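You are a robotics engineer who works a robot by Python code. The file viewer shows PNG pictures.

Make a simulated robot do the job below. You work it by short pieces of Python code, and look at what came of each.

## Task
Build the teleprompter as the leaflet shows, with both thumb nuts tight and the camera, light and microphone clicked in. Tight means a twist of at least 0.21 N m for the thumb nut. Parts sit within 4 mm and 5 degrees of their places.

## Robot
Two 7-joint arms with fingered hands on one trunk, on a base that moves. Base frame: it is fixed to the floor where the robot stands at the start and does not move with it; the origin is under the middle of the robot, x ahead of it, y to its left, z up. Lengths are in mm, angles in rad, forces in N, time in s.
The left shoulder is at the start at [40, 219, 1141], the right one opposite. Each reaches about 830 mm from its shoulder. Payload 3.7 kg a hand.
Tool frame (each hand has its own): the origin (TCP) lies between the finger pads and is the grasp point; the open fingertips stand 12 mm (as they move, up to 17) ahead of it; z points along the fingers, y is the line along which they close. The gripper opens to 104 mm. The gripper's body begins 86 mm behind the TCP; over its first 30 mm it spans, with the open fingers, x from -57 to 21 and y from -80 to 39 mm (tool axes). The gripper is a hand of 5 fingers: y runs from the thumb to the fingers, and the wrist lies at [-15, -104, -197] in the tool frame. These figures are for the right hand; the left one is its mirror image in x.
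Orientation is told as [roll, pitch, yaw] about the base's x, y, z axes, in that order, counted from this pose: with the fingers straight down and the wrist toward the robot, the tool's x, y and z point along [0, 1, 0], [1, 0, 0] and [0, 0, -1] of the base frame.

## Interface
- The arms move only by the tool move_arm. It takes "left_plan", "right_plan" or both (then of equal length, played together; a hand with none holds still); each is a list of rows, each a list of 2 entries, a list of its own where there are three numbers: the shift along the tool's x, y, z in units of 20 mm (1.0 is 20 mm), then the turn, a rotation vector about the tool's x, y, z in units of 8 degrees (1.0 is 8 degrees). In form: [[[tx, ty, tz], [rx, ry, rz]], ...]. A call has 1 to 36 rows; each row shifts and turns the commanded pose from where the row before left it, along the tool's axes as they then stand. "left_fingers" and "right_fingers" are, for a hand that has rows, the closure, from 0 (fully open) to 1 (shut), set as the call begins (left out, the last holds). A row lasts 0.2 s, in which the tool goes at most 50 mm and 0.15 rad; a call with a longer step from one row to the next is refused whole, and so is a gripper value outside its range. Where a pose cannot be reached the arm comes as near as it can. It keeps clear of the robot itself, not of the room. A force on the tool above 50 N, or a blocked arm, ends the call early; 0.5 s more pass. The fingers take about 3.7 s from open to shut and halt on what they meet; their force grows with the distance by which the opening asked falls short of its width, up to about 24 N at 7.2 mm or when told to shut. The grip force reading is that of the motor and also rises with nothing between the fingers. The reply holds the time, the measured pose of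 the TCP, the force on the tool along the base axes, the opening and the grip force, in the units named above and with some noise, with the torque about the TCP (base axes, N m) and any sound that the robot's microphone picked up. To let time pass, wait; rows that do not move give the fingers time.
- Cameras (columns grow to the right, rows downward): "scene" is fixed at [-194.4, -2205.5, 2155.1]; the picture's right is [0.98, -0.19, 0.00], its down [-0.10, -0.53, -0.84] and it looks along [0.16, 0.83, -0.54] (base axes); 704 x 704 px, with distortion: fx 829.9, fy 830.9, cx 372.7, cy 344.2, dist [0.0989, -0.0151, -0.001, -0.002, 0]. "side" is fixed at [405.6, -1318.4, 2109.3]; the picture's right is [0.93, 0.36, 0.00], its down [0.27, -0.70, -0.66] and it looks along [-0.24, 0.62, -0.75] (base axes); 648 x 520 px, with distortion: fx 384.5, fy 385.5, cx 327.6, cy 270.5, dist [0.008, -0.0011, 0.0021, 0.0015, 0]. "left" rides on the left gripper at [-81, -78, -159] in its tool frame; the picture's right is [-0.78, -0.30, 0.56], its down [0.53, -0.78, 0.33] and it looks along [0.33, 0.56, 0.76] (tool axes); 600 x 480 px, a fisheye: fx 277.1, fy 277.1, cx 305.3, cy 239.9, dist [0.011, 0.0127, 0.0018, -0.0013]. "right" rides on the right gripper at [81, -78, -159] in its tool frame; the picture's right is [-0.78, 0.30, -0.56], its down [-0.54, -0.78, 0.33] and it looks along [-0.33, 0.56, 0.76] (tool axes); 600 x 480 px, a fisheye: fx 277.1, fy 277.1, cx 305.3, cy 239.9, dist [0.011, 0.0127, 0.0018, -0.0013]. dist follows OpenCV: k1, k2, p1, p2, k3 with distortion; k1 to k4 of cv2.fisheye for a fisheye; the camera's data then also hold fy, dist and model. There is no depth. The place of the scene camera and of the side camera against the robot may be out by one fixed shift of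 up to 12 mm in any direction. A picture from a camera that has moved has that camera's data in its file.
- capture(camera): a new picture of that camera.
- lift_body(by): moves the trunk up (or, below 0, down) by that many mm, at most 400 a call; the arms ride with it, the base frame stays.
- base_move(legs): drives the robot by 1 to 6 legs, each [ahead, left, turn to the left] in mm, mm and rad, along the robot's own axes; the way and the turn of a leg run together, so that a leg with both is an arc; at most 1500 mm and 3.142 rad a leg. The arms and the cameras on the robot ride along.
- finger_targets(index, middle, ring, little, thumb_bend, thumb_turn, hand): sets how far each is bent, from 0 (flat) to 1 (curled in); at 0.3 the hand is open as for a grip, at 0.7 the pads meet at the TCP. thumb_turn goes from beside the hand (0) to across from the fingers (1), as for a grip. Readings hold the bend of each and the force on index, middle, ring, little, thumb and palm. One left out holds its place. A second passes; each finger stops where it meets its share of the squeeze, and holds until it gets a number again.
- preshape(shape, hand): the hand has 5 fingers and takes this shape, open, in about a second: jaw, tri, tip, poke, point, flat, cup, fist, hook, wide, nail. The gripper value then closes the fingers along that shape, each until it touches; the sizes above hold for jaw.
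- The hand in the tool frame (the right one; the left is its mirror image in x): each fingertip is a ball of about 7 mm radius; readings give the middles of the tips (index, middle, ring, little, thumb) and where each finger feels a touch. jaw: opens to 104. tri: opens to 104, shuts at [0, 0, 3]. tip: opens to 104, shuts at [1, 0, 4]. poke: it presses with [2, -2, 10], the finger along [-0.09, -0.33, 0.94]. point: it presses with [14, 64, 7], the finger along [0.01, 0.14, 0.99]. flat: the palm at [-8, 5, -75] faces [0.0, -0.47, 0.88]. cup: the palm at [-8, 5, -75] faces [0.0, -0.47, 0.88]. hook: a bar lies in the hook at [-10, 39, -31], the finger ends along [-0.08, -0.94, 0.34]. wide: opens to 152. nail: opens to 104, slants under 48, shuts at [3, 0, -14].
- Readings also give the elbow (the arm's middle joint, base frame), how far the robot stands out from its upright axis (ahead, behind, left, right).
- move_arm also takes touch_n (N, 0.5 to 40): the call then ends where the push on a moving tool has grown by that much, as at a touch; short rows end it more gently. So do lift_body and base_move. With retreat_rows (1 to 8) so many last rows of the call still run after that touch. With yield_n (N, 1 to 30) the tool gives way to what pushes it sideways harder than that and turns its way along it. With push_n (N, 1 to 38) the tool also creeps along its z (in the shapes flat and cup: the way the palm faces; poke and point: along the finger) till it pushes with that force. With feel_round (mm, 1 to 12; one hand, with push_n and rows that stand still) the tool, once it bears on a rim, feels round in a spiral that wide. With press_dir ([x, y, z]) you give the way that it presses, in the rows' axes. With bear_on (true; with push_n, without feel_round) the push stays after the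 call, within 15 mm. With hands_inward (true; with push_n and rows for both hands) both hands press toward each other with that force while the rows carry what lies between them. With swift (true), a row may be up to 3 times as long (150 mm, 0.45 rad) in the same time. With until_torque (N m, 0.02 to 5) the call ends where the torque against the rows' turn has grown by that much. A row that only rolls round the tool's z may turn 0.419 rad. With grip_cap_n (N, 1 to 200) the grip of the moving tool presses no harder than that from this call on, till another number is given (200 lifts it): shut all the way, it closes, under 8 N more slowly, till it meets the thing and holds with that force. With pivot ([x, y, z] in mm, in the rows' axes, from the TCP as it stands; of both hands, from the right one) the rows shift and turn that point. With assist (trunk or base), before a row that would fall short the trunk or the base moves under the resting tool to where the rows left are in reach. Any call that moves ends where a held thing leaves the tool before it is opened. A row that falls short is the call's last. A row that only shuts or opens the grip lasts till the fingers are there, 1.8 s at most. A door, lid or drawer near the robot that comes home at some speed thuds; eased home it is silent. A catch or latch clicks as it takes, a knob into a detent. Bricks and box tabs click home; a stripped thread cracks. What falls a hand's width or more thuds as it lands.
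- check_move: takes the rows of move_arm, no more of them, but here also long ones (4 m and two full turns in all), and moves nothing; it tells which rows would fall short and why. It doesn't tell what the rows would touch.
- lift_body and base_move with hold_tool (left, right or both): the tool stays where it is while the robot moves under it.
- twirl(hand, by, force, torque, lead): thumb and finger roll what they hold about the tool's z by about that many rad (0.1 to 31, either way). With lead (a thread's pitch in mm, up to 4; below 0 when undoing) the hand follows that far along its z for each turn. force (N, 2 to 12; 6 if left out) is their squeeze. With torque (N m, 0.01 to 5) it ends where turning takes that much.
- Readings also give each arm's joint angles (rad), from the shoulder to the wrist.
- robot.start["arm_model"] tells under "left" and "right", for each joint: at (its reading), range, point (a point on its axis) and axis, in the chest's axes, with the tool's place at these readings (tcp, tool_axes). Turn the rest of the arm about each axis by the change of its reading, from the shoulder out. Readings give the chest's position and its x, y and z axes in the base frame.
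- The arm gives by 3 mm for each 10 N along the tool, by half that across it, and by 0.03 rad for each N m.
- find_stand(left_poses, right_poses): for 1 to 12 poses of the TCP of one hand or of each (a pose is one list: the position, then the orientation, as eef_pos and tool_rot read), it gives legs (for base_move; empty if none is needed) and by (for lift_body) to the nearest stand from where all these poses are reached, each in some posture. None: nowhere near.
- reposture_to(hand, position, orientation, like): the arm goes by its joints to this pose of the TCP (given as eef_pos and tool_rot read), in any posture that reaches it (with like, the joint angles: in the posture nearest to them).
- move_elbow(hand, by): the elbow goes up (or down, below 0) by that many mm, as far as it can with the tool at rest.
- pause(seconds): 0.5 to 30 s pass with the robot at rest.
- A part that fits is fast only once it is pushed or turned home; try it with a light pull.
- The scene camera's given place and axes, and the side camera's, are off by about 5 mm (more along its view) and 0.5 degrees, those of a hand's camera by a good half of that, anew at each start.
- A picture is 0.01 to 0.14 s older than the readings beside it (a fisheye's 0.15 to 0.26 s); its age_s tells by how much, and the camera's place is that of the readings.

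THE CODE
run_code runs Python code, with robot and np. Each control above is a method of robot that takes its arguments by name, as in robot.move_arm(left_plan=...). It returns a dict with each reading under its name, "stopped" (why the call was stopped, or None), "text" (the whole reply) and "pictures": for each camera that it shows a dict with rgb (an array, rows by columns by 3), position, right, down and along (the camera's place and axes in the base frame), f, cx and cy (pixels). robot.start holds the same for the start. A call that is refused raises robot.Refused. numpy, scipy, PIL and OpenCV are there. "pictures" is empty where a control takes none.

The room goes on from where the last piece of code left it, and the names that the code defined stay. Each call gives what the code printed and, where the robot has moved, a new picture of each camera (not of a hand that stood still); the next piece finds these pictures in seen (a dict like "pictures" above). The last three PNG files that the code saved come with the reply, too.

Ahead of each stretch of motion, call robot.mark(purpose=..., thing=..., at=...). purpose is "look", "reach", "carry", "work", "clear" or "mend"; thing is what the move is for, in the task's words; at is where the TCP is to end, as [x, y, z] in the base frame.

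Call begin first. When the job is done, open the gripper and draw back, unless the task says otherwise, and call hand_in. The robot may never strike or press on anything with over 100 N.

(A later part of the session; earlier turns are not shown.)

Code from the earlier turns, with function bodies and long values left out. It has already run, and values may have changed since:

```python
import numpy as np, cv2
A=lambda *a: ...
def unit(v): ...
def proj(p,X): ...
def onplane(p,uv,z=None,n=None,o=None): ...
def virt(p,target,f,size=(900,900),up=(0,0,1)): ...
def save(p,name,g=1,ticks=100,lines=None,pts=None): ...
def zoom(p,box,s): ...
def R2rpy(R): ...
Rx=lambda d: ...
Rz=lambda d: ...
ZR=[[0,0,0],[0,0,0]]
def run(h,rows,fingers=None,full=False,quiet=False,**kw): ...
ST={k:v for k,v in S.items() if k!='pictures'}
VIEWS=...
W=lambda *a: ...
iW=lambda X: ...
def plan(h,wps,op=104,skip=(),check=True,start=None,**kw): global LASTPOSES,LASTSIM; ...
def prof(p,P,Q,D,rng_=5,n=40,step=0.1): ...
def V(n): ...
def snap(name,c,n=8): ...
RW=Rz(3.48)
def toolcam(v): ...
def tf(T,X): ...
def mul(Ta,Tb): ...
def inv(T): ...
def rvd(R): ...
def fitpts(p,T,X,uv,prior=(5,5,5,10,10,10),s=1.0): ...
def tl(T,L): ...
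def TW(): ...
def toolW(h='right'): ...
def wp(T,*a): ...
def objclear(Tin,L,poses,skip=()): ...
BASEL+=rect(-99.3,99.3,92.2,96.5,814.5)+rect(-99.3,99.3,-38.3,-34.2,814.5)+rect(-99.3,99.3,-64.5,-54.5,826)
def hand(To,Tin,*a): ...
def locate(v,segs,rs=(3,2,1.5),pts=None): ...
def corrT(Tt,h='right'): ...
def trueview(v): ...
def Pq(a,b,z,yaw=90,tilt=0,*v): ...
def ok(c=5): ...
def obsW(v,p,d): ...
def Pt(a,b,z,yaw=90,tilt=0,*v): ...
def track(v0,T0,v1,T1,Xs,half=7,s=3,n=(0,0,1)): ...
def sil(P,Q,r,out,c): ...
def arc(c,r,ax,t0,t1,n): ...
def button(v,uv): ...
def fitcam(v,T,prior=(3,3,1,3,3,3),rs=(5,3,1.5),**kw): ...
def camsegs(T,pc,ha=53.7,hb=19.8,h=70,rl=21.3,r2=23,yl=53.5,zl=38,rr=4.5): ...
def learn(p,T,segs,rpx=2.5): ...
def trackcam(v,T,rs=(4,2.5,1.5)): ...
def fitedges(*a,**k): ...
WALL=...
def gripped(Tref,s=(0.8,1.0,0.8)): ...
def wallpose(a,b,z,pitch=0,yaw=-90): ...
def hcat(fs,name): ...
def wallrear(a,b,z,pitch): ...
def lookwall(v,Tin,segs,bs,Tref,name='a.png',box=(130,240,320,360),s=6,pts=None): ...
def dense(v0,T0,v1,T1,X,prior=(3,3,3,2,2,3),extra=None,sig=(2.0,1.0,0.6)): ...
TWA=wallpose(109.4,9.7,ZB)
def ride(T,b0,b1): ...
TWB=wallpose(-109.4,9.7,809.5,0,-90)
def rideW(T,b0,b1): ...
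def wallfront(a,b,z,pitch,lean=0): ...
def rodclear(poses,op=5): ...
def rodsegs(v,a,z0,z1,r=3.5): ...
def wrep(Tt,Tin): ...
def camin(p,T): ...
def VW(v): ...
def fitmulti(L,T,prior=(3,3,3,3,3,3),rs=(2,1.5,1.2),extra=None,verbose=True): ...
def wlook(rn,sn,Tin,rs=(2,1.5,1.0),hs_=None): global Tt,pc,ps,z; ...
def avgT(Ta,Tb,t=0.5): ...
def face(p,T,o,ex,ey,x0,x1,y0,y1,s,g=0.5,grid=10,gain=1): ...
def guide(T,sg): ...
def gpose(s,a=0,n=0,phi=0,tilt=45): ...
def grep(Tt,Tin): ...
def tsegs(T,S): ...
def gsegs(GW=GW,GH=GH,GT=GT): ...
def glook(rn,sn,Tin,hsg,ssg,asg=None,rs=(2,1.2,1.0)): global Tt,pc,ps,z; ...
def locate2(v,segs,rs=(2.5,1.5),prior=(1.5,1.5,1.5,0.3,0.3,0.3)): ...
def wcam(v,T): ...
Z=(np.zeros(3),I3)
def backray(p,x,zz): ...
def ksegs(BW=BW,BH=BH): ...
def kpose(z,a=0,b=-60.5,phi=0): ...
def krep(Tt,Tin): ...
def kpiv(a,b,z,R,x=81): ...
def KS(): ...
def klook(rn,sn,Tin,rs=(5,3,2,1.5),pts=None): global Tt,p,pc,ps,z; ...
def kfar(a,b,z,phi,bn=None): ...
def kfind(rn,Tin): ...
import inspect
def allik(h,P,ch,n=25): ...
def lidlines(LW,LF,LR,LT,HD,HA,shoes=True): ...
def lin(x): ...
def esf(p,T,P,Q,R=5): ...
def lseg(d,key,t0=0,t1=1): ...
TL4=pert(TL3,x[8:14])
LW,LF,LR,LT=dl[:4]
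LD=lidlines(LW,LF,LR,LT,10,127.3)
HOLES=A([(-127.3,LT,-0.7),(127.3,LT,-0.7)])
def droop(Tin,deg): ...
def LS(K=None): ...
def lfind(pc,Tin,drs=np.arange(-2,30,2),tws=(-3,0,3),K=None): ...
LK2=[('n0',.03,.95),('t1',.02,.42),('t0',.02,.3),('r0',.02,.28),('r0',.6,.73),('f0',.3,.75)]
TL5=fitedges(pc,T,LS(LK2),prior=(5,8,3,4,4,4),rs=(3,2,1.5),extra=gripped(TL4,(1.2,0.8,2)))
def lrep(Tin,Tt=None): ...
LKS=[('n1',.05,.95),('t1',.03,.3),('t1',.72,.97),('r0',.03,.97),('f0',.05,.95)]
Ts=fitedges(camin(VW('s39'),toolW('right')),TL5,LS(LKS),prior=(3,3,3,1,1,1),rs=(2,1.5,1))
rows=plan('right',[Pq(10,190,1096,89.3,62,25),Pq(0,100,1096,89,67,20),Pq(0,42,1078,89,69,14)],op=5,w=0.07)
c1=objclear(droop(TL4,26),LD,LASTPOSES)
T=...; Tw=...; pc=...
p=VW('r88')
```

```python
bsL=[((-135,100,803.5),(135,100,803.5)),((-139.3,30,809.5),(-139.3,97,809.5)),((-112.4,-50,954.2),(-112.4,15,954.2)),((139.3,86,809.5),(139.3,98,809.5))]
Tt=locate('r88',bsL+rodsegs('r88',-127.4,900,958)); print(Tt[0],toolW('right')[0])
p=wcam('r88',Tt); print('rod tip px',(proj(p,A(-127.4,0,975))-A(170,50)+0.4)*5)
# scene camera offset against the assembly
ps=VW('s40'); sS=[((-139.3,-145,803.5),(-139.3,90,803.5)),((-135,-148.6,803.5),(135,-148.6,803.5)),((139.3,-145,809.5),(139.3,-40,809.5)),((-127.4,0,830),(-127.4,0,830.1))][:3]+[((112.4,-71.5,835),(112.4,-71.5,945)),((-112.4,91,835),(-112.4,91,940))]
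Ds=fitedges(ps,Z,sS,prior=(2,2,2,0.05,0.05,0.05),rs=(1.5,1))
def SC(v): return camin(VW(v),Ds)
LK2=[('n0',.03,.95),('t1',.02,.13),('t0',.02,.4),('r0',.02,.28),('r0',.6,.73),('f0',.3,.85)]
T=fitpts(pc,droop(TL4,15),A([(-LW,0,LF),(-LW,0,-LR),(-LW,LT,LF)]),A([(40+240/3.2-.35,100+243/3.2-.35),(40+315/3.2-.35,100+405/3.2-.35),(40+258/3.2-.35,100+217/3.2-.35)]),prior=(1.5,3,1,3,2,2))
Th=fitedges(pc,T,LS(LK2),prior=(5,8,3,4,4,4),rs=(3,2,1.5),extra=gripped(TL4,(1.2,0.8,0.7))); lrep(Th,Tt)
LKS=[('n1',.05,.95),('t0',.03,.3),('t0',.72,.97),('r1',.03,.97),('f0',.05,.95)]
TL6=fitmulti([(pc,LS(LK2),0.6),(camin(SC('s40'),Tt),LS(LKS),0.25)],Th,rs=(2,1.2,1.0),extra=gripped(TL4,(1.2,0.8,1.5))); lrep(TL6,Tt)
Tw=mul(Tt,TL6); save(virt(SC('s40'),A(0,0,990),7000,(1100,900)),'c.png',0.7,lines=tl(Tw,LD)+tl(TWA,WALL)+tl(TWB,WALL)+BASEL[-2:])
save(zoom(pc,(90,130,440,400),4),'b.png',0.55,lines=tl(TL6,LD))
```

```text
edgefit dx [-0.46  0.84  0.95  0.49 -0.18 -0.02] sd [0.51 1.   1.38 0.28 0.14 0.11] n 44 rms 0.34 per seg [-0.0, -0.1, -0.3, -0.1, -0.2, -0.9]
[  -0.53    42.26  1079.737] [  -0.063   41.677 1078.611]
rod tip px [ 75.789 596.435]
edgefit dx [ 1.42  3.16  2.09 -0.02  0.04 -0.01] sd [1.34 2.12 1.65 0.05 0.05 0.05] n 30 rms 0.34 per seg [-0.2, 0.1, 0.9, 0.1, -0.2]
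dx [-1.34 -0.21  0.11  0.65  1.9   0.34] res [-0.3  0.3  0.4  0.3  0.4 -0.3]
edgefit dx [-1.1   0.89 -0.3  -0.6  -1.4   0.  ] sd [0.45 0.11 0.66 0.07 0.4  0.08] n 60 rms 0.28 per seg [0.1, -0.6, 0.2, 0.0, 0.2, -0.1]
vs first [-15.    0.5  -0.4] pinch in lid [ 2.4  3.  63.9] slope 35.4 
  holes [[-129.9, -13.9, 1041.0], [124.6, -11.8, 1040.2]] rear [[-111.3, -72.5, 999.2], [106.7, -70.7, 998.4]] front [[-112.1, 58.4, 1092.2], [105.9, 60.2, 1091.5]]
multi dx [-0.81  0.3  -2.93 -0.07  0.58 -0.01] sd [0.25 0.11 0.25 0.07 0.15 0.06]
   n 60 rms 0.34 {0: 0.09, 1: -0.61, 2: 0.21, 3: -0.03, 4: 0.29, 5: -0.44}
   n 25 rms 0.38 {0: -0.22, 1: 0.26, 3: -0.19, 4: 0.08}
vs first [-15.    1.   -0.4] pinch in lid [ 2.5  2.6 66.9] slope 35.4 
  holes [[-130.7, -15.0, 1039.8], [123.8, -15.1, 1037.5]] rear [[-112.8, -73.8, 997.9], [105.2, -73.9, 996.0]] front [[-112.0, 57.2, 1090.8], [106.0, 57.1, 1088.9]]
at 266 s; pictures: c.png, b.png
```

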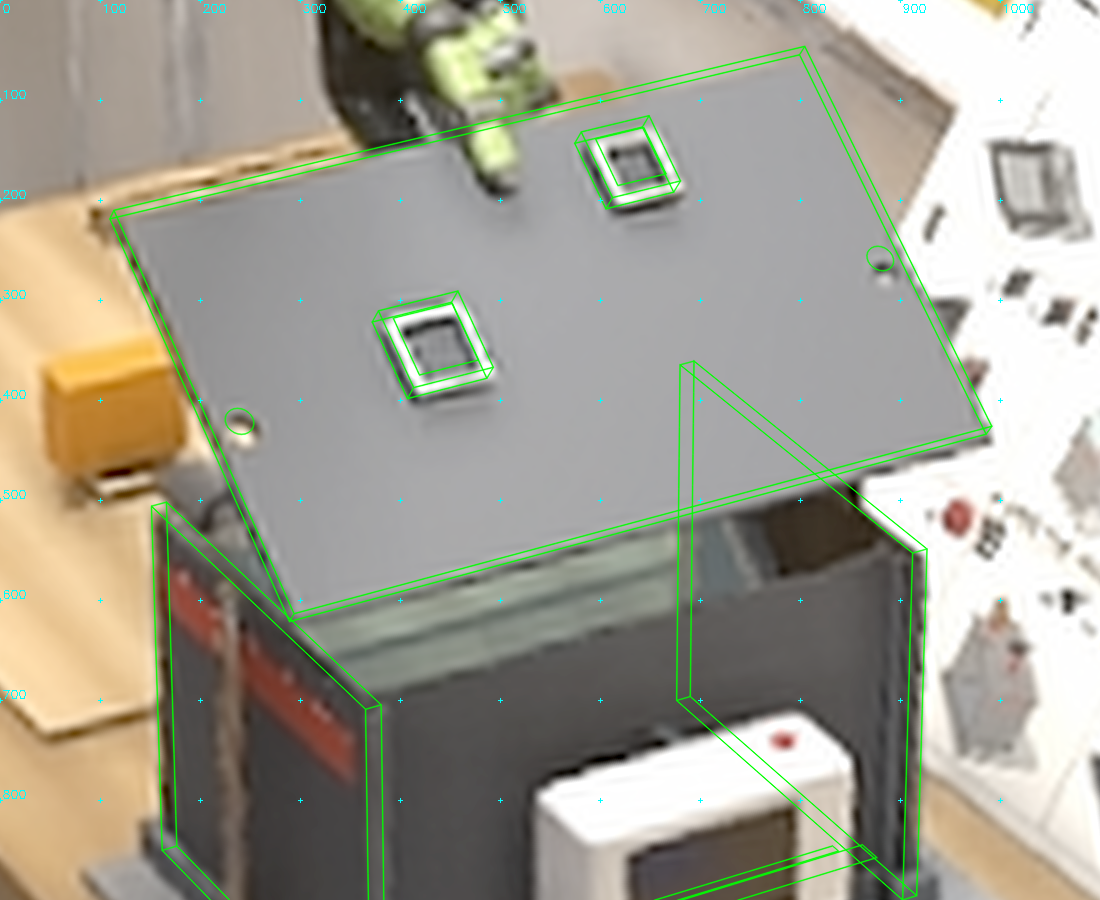

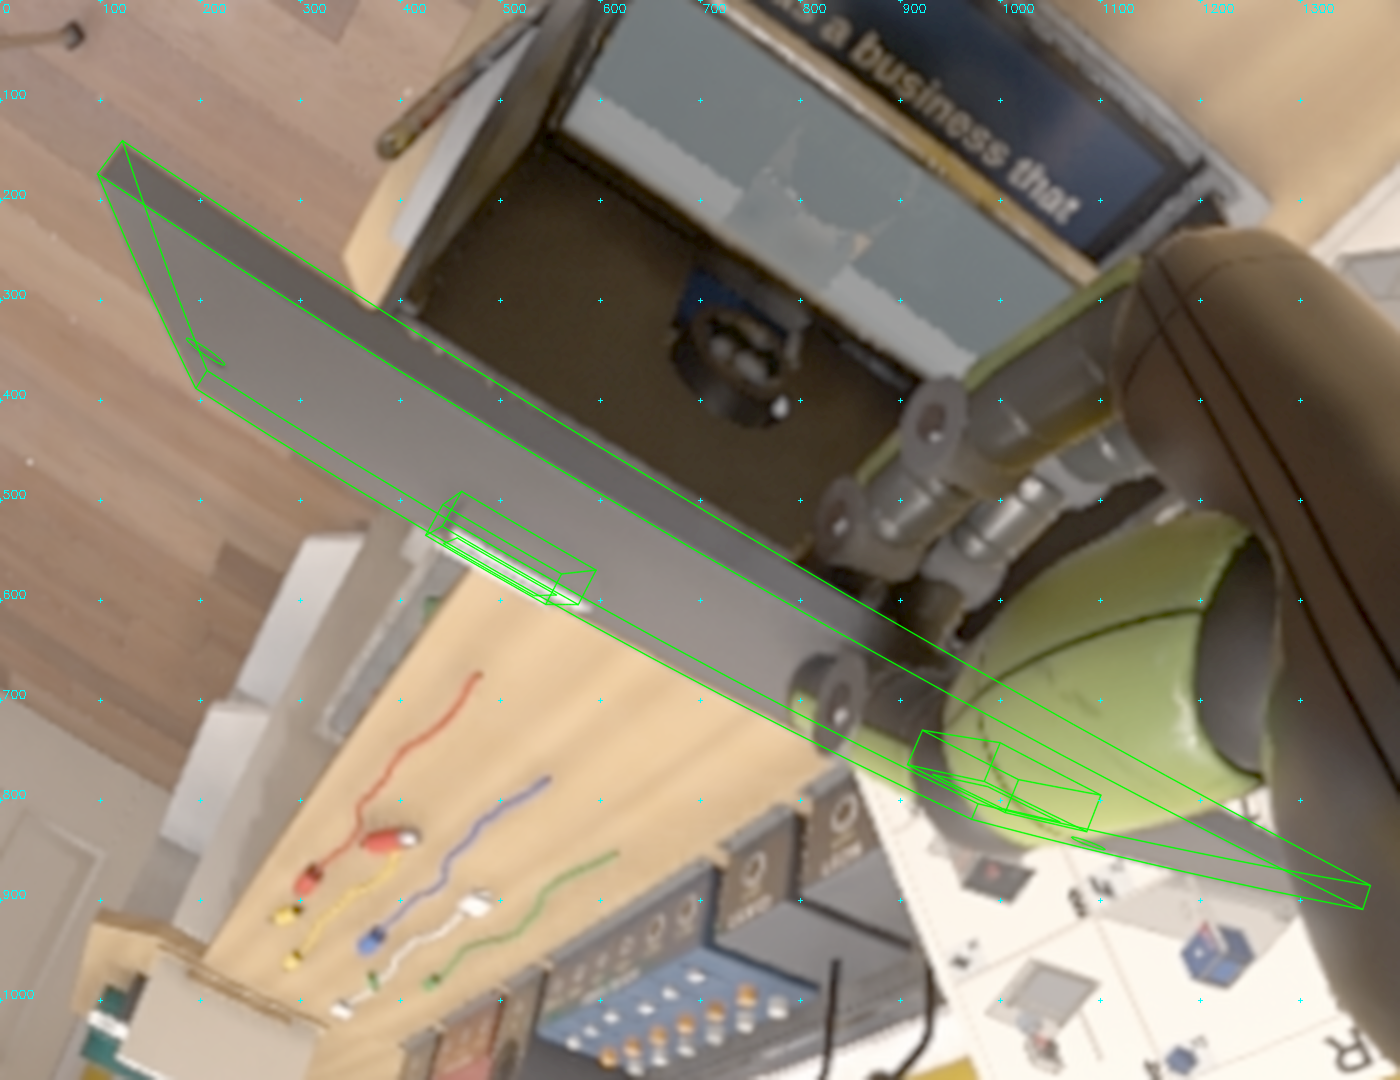

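```python
TL6=avgT(Th,TL6) if len(inspect.signature(avgT).parameters)>=2 else avgT([Th,TL6])
Ds=Z
def lpose(s,hb=0,a=0,gap=0,yaw=0):
    """lid with slope s, hole centres (underside) at b=hb, rear edge gap above the walls"""
    R=Rz(yaw)@Rx(-(90-s)); hz=954.2+gap+(LR-0.7)*np.sin(np.radians(s))
    return (A(a,hb,hz)-R@A(0,LT,-0.7),R)
print(tf(lpose(19),HOLES),tf(lpose(19),[(0,LT,-LR),(0,0,LF)]))
CO=corrT(Tt); print(CO[0],rvd(CO[1]))
wps=[hand(lpose(32,-8,0,8),droop(TL6,0.5),12),hand(lpose(30,-6.5),droop(TL6,-1),7),hand(lpose(24,-3.2),droop(TL6,-6.5),7),hand(lpose(19,-1.0),droop(TL6,-11.5),6)]
rows=plan('right',wps,op=5,w=0.04)
for P in wps: print(iW(P[0]).round(1),np.degrees(R2rpy(RW.T@P[1])).round(1))
```

```text
[[-127.3      0.     977.673]
 [ 127.3      0.     977.673]] [[   0.     -68.172  954.2  ]
 [   0.      81.798 1011.968]]
[ 0.467 -0.582 -1.127] [-0.495 -0.043  0.166]
right rows 12 clear (25.6, 'gl', 12, 11) ikerr 0.0 margin 0.18 q [ 1.64  1.15 -1.92  1.88  1.12 -1.8  -0.62]
check: every row is in reach
[   3.    49.9 1036. ] [-3.9 72.7 85.6]
[   3.    52.6 1023.9] [-4.1 73.2 85.5]
[   3.    59.3 1011.1] [-4.5 73.7 85.2]
[   2.9   63.9 1000. ] [-4.7 73.7 85.2]
at 266 s; pictures: scene, side
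```

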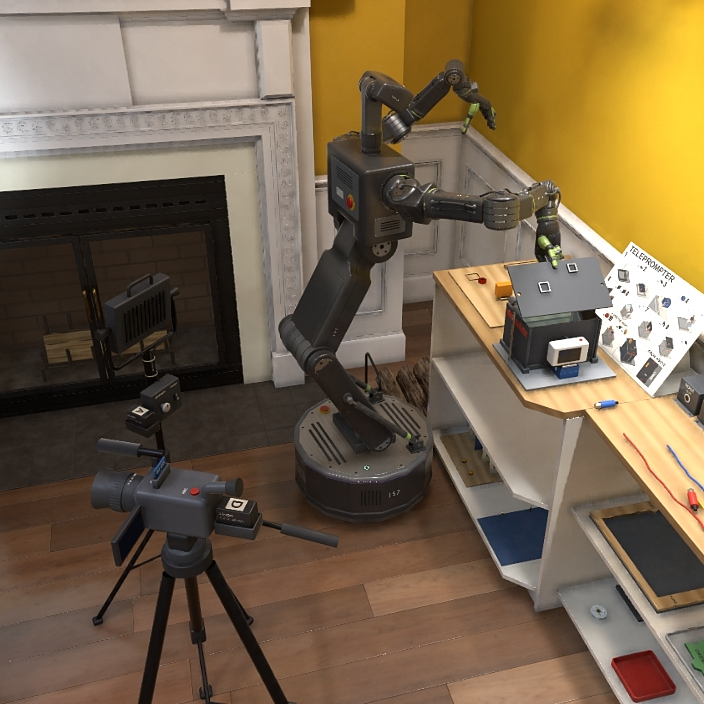

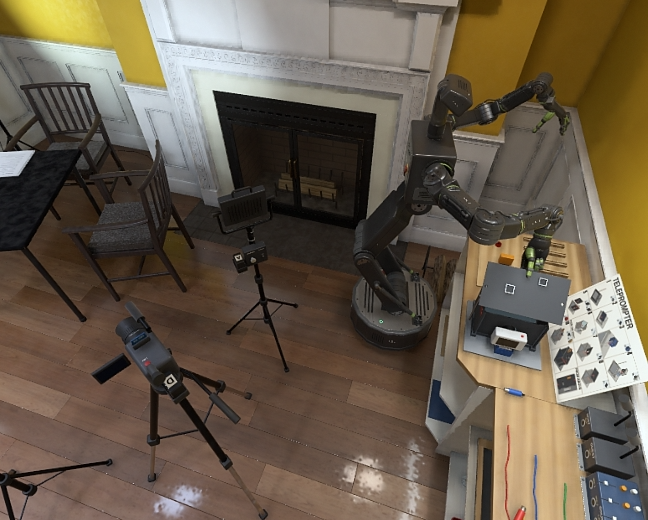

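```python
r=run('right',rows+[ZR,ZR],None,touch_n=5)
print(r['right_fingertips'])
snap('r89','right'); snap('s41','scene'); pc=toolcam('r89'); T=droop(TL6,-11.5); Tt=toolW('right')
save(zoom(pc,(70,20,440,400),3.2),'b.png',0.55,lines=tl(T,LD)+tl(inv(Tt),tl(TWA,WALL)+tl(TWB,WALL)+BASEL[:1]+BASEL[-2:]))
save(virt(VW('s41'),A(0,0,960),8000,(1200,900)),'c.png',0.7)
```

```text
t 270.4 stopped: None
  right pos [ 739.5 -209.6  997.7] rot [-0.091  1.286  1.538] F [-0.9 -0.7 -2.7] T [ 0.06  0.06 -0.01] open 0.0 grip 16.2 ff [ 9.   6.8  0.   0.  14.   0. ]
     q [ 1.897  1.089 -2.253  1.89   1.215 -1.679 -0.555] margin 0.31 chest [ 266.5  164.6 1234.5]
  > left_mean force: [0.26, -0.37, 0.01]
  > right_mean force: [0.51, 0.25, -2.18]
  > right_touch: [[8.8, 1.6, 3.9], [-9.1, 2.0, 3.4], -, -, [1.3, -4.5, 3.5]]
  > right joints allow a turn about the tool's z of: [1.571, -1.396]
[[8.3, 5.8, 4.1], [-8.9, 6.9, 4.6], [-25.0, -4.7, -65.9], [-37.5, -5.7, -70.8], [0.6, -8.8, 3.1]]
at 270 s; pictures: scene, right, side, b.png, c.png
```

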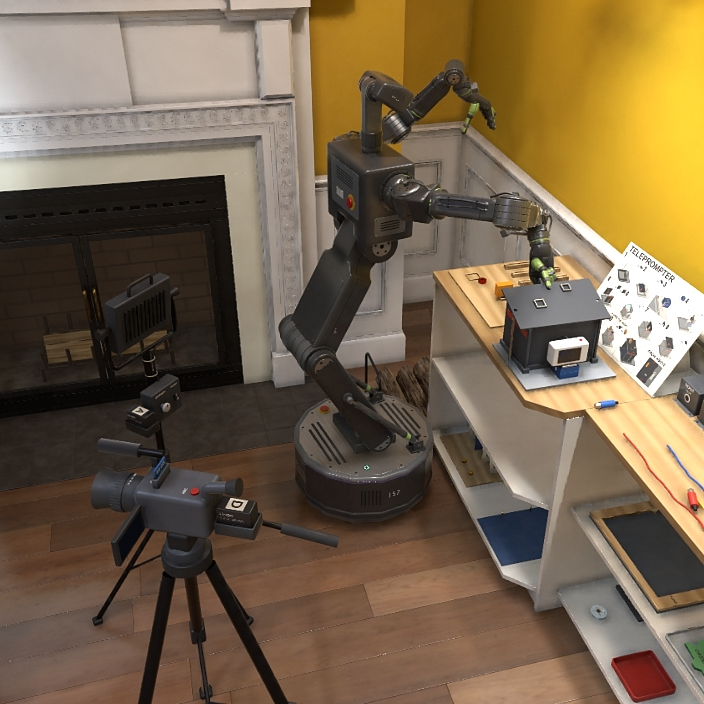

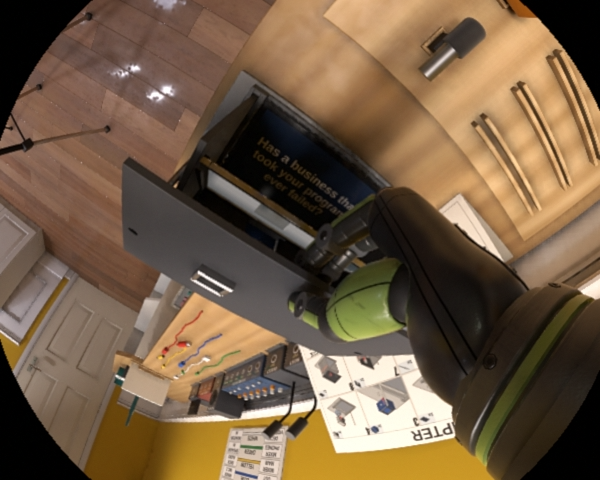

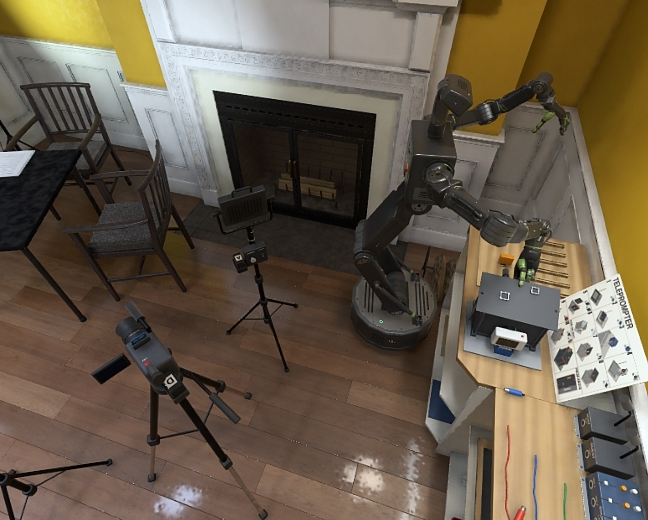

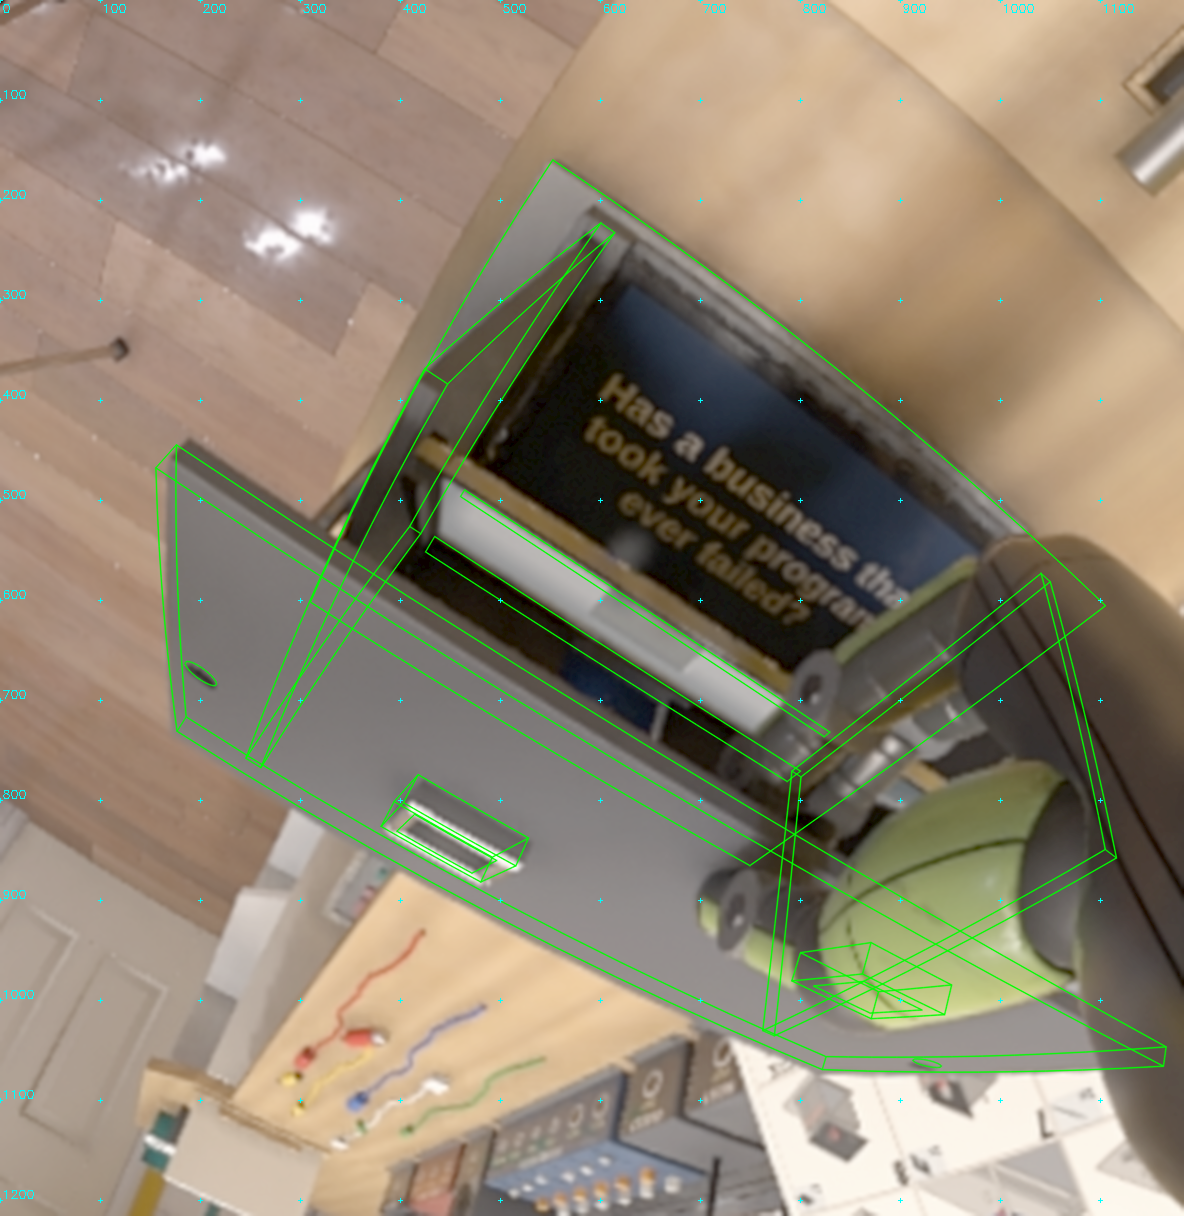

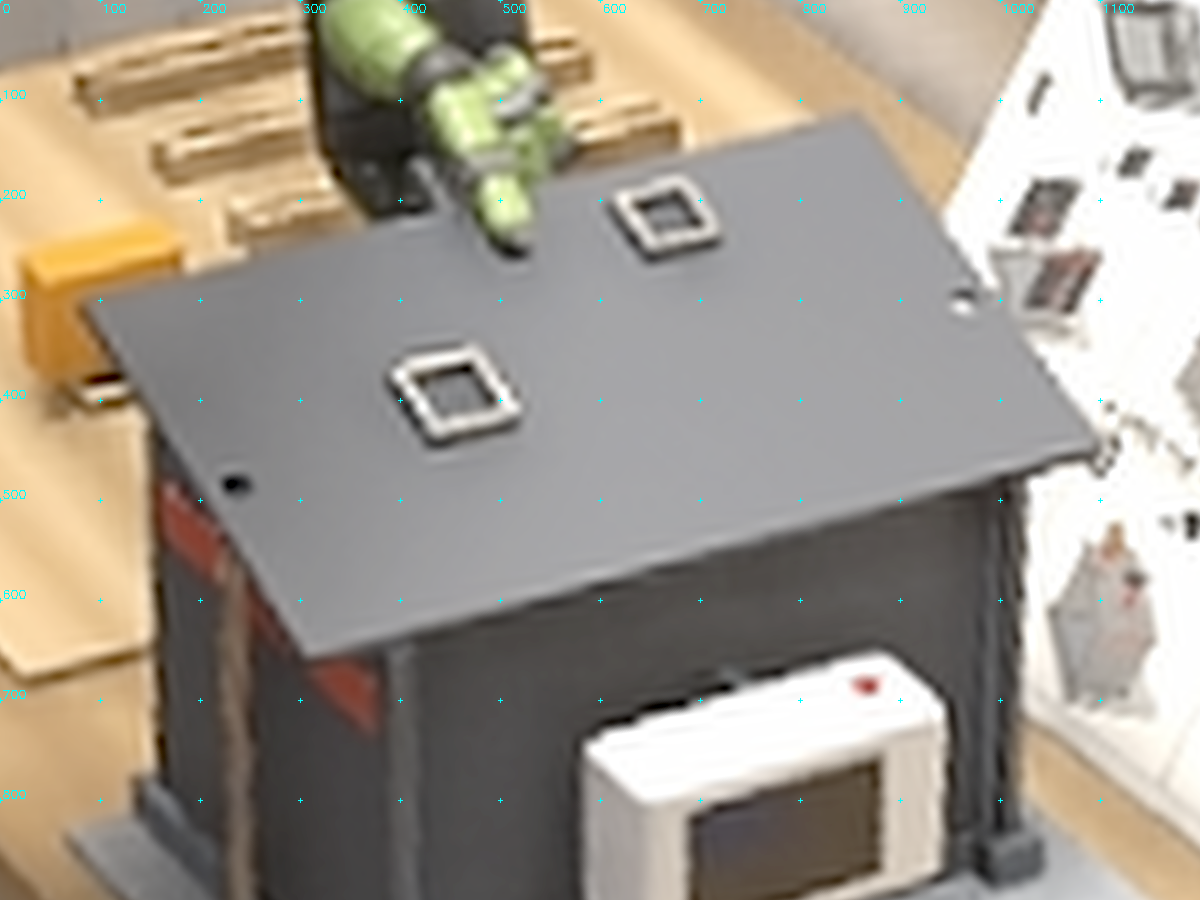

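```python
bsM=[((-135,100,803.5),(90,100,803.5)),((-139.3,20,809.5),(-139.3,97,809.5)),((-112.4,91,840),(-112.4,91,948)),((-112.4,45,954.2),(-112.4,88,954.2))]
LK3=[('n0',.03,.95),('t0',.02,.45),('t1',.02,.13),('r0',.02,.2),('r0',.35,.8),('f0',.03,.8),('st',.1,.9),('sul',.1,.9),('sur',.1,.9)]
def cent(p,X,R=3.2,dark=True):
    u=proj(p,X); g=p['rgb'].astype(float).mean(2); yy,xx=np.mgrid[0:g.shape[0],0:g.shape[1]]
    for _ in range(4):
        d=np.hypot(xx-u[0],yy-u[1]); bg=np.median(g[(d<R+0.8)&(d>R-0.8)]); w=np.clip((bg-g) if dark else (g-bg),0,None)*(d<R-0.5); w=np.clip(w-0.15*w.max(),0,None); u=A((w*xx).sum(),(w*yy).sum())/w.sum()
    return u
def rodx(ps,z0=835,z1=925):
    c=ps['position']; d=unit(A(-127.4,0,0)-A(c[0],c[1],0)); n=A(d[1],-d[0],0); s,I=prof(ps,A(-127.4,0,z0),A(-127.4,0,z1),n,9); g=I[:,0]-np.linspace(I[0,0],I[-1,0],len(s)); g=np.clip(g-0.3*g.max(),0,None); return n,(g*s).sum()/g.sum()
def llook(rn,sn,Tin,K=LK3):
    global pc,Tt,ps
    if rn not in VIEWS: snap(rn,'right'); snap(sn,'scene')
    pc=toolcam(rn); ps=VW(sn); Tt=locate(rn,bsM); print('true-cmd',(Tt[0]-toolW('right')[0]).round(1),'read-cmd',(iW(A(ST['right_eef_pos']))-toolW('right')[0]).round(1))
    T=fitedges(pc,Tin,LS(K),prior=(5,8,3,4,4,4),rs=(4,3,2,1.5),extra=gripped(TL6,(1.5,1,1.5))); lrep(T,Tt); Tw=mul(Tt,T)
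    n,s=rodx(ps); H=tf(Tw,(-127.3,0,-0.7)); u=cent(ps,H); X=onplane(ps,u,H[2]) ; print('scene: rod off',round(s,2),'hole (top) seen',np.round(X,1),'model',H.round(1),'sideways hole-rod',round(float((X-A(-127.4,0,0))@n-s),2),'model',round(float((H-A(-127.4,0,0))@n),2),n.round(2))
    save(zoom(pc,(100,50,430,370),4),'b.png',0.55,lines=tl(T,LD)+tl(inv(Tt),tl(TWB,WALL)+BASEL[:1]+[A([(-127.4,0,810),(-127.4,0,975)])]))
    save(virt(ps,A(0,0,960),8000,(1200,900)),'c.png',0.7,lines=tl(Tw,LD)+[A([(-127.4,0,810),(-127.4,0,975)])]); save(virt(ps,A(0,0,960),8000,(1200,900)),'a.png',0.7); return T
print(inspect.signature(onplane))
TL7=llook('r89','s41',droop(TL6,-12))
```

```text
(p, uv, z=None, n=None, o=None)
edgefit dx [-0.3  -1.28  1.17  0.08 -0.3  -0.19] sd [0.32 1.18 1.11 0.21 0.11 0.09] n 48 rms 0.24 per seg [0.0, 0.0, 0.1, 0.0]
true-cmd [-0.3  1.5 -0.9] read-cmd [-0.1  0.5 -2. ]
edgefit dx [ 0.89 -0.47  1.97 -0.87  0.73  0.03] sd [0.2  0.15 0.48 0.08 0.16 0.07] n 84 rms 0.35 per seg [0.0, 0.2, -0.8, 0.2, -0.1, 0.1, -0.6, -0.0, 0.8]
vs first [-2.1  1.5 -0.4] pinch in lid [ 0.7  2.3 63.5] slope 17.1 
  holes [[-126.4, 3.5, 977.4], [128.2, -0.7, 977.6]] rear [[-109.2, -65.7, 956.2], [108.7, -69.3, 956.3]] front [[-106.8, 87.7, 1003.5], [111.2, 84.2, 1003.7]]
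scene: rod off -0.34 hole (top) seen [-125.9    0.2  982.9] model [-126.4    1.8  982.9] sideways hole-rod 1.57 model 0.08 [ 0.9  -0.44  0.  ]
at 270 s; pictures: b.png, c.png, a.png
```

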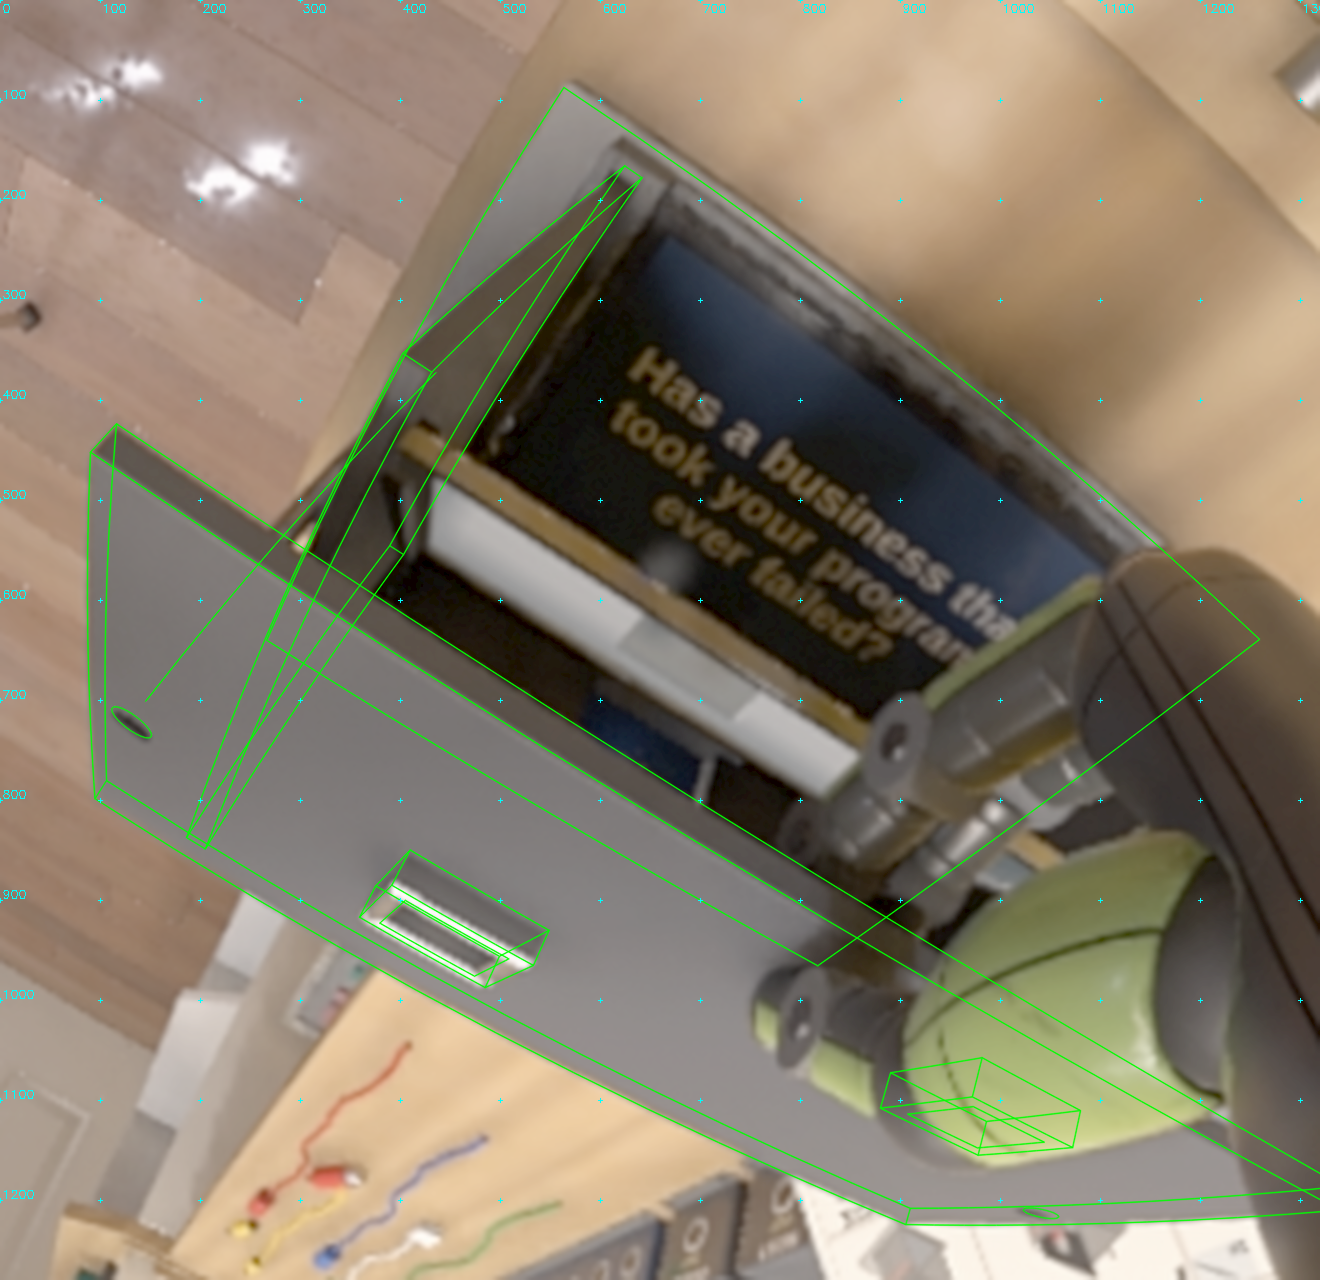

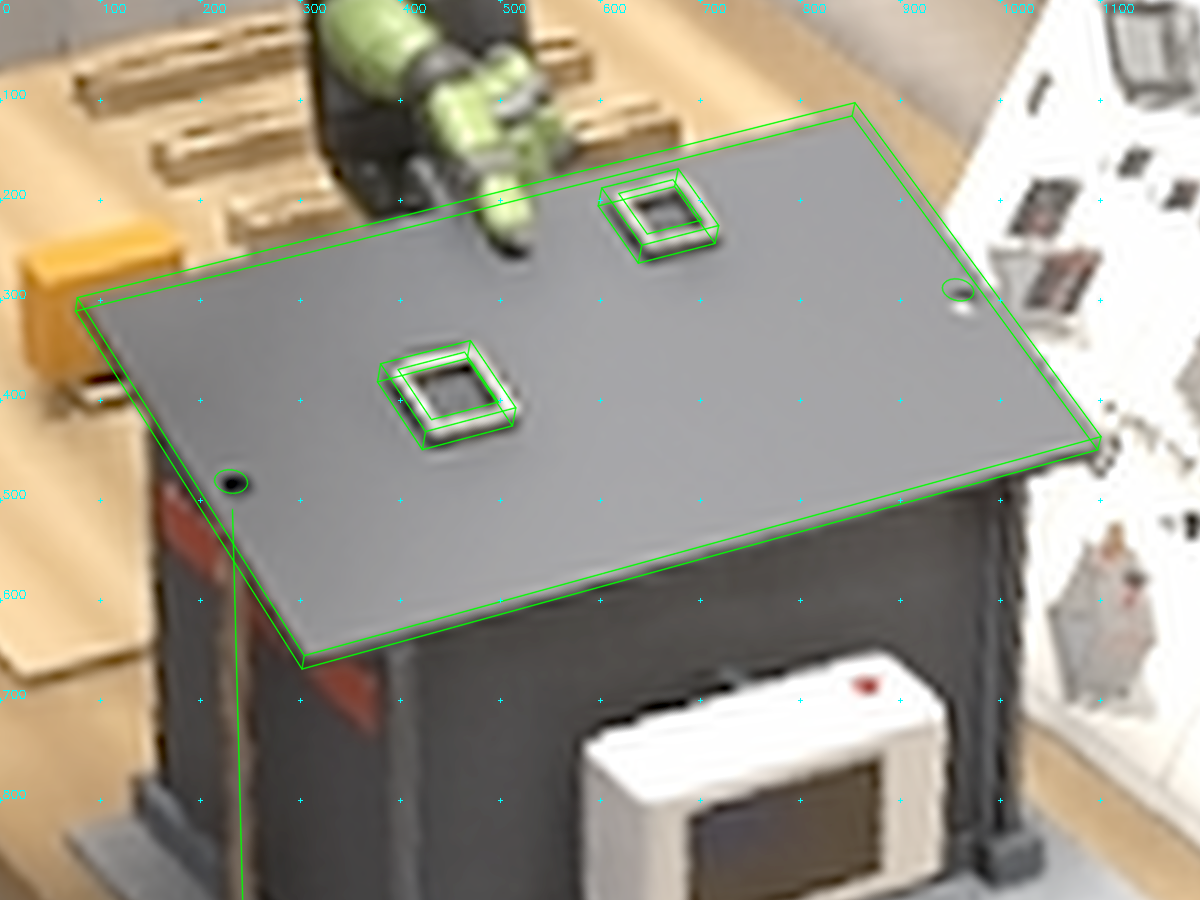

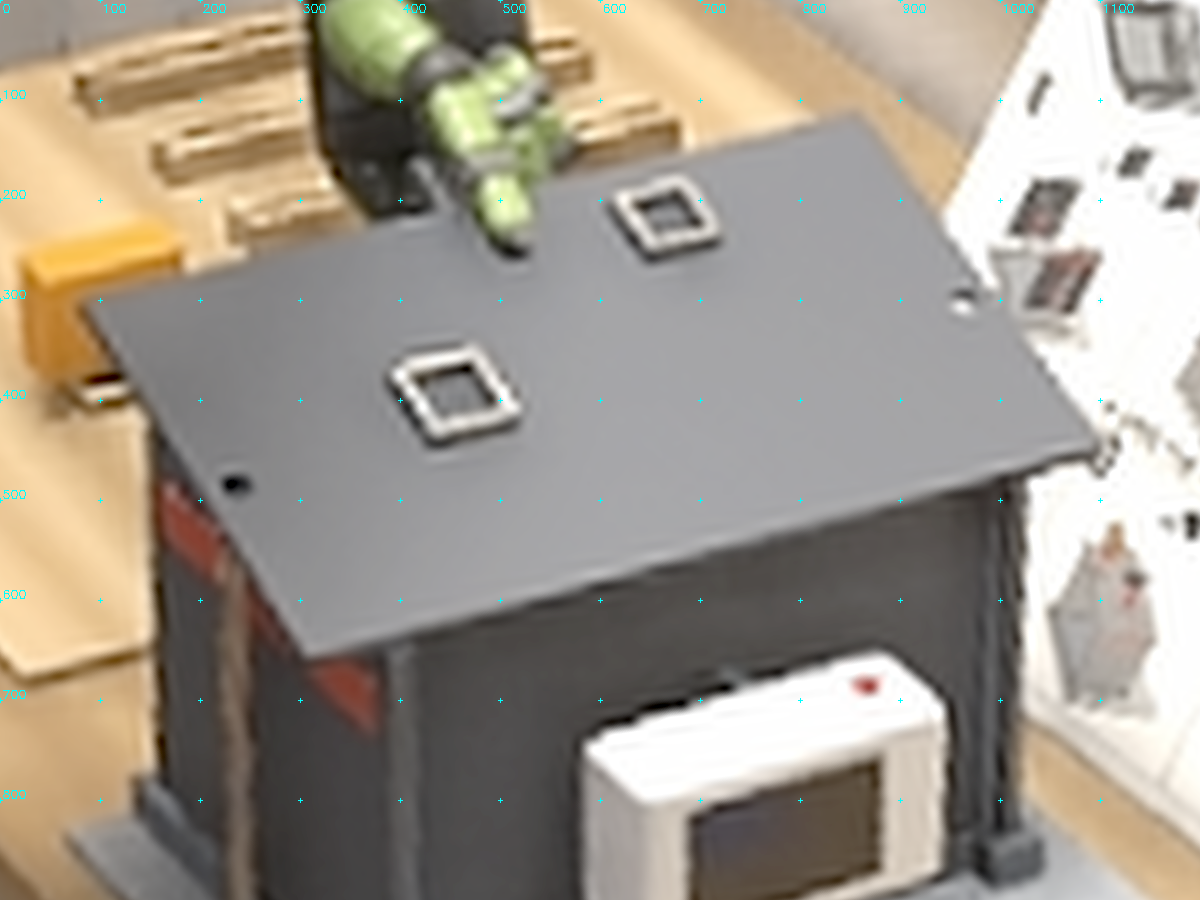

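```python
def about(d,yaw=0,c=(0,0,970),v=3,base=None):
    T=base or toolW('right'); R=Rz(yaw); return wp((R@(T[0]-A(c))+A(c)+A(d),R@T[1]),v)
wps=[about((-1.1,0,0.5),0.9,v=1.2),about((-1.1,0.3,-3),0.9,v=2),about((-1.1,1.8,-10.5),0.9,v=3)]
rows=plan('right',wps,op=5,w=0.01,check=False,blend=False); print(len(rows))
r=run('right',rows+[ZR,ZR,ZR],None,touch_n=5)
TL8=llook('r90','s42',droop(TL7,-5))
```

```text
9
t 273.6 stopped: None
  right pos [ 737.7 -209.   990.3] rot [-0.079  1.295  1.566] F [ 0.3  1.  -0.7] T [ 0.01 -0.02 -0.01] open 0.1 grip 15.8 ff [ 9.6  6.4  0.   0.  15.2  0.1]
     q [ 1.873  1.084 -2.258  1.895  1.196 -1.663 -0.548] margin 0.31 chest [ 266.2  164.9 1234.7]
  > left_mean force: [-0.05, 0.14, 0.12]
  > right_mean force: [0.0, 0.62, -0.92]
  > right_touch: [[9.3, 1.5, 4.3], [-8.7, 2.3, 4.3], -, -, [1.3, -3.9, 2.9]]
  > right joints allow a turn about the tool's z of: [1.571, -1.396]
edgefit dx [ 0.03 -0.95  1.28  0.1  -0.25 -0.18] sd [0.29 1.16 1.09 0.22 0.11 0.09] n 47 rms 0.31 per seg [0.0, 0.0, 0.0, -0.0]
true-cmd [ 0.   1.5 -0.6] read-cmd [ 0.3 -0.5  0.9]
edgefit dx [-0.79  1.14 -0.06  0.85  0.3  -1.04] sd [0.18 0.17 0.41 0.08 0.14 0.08] n 85 rms 0.35 per seg [0.0, 0.2, -0.7, 0.1, -0.1, 0.0, -0.6, 0.7, -0.2]
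vs first [2.  1.8 0.8] pinch in lid [ 1.2  2.2 63.6] slope 12.7 
  holes [[-128.0, 2.9, 970.4], [126.5, 0.2, 973.9]] rear [[-110.3, -67.6, 954.8], [107.7, -69.9, 957.8]] front [[-109.1, 89.1, 990.0], [108.9, 86.8, 993.1]]
scene: rod off -0.44 hole (top) seen [-124.9    2.3  976. ] model [-128.1    1.7  976. ] sideways hole-rod 1.68 model -1.38 [ 0.9  -0.44  0.  ]
at 274 s; pictures: scene, right, side, b.png, c.png, a.png
```

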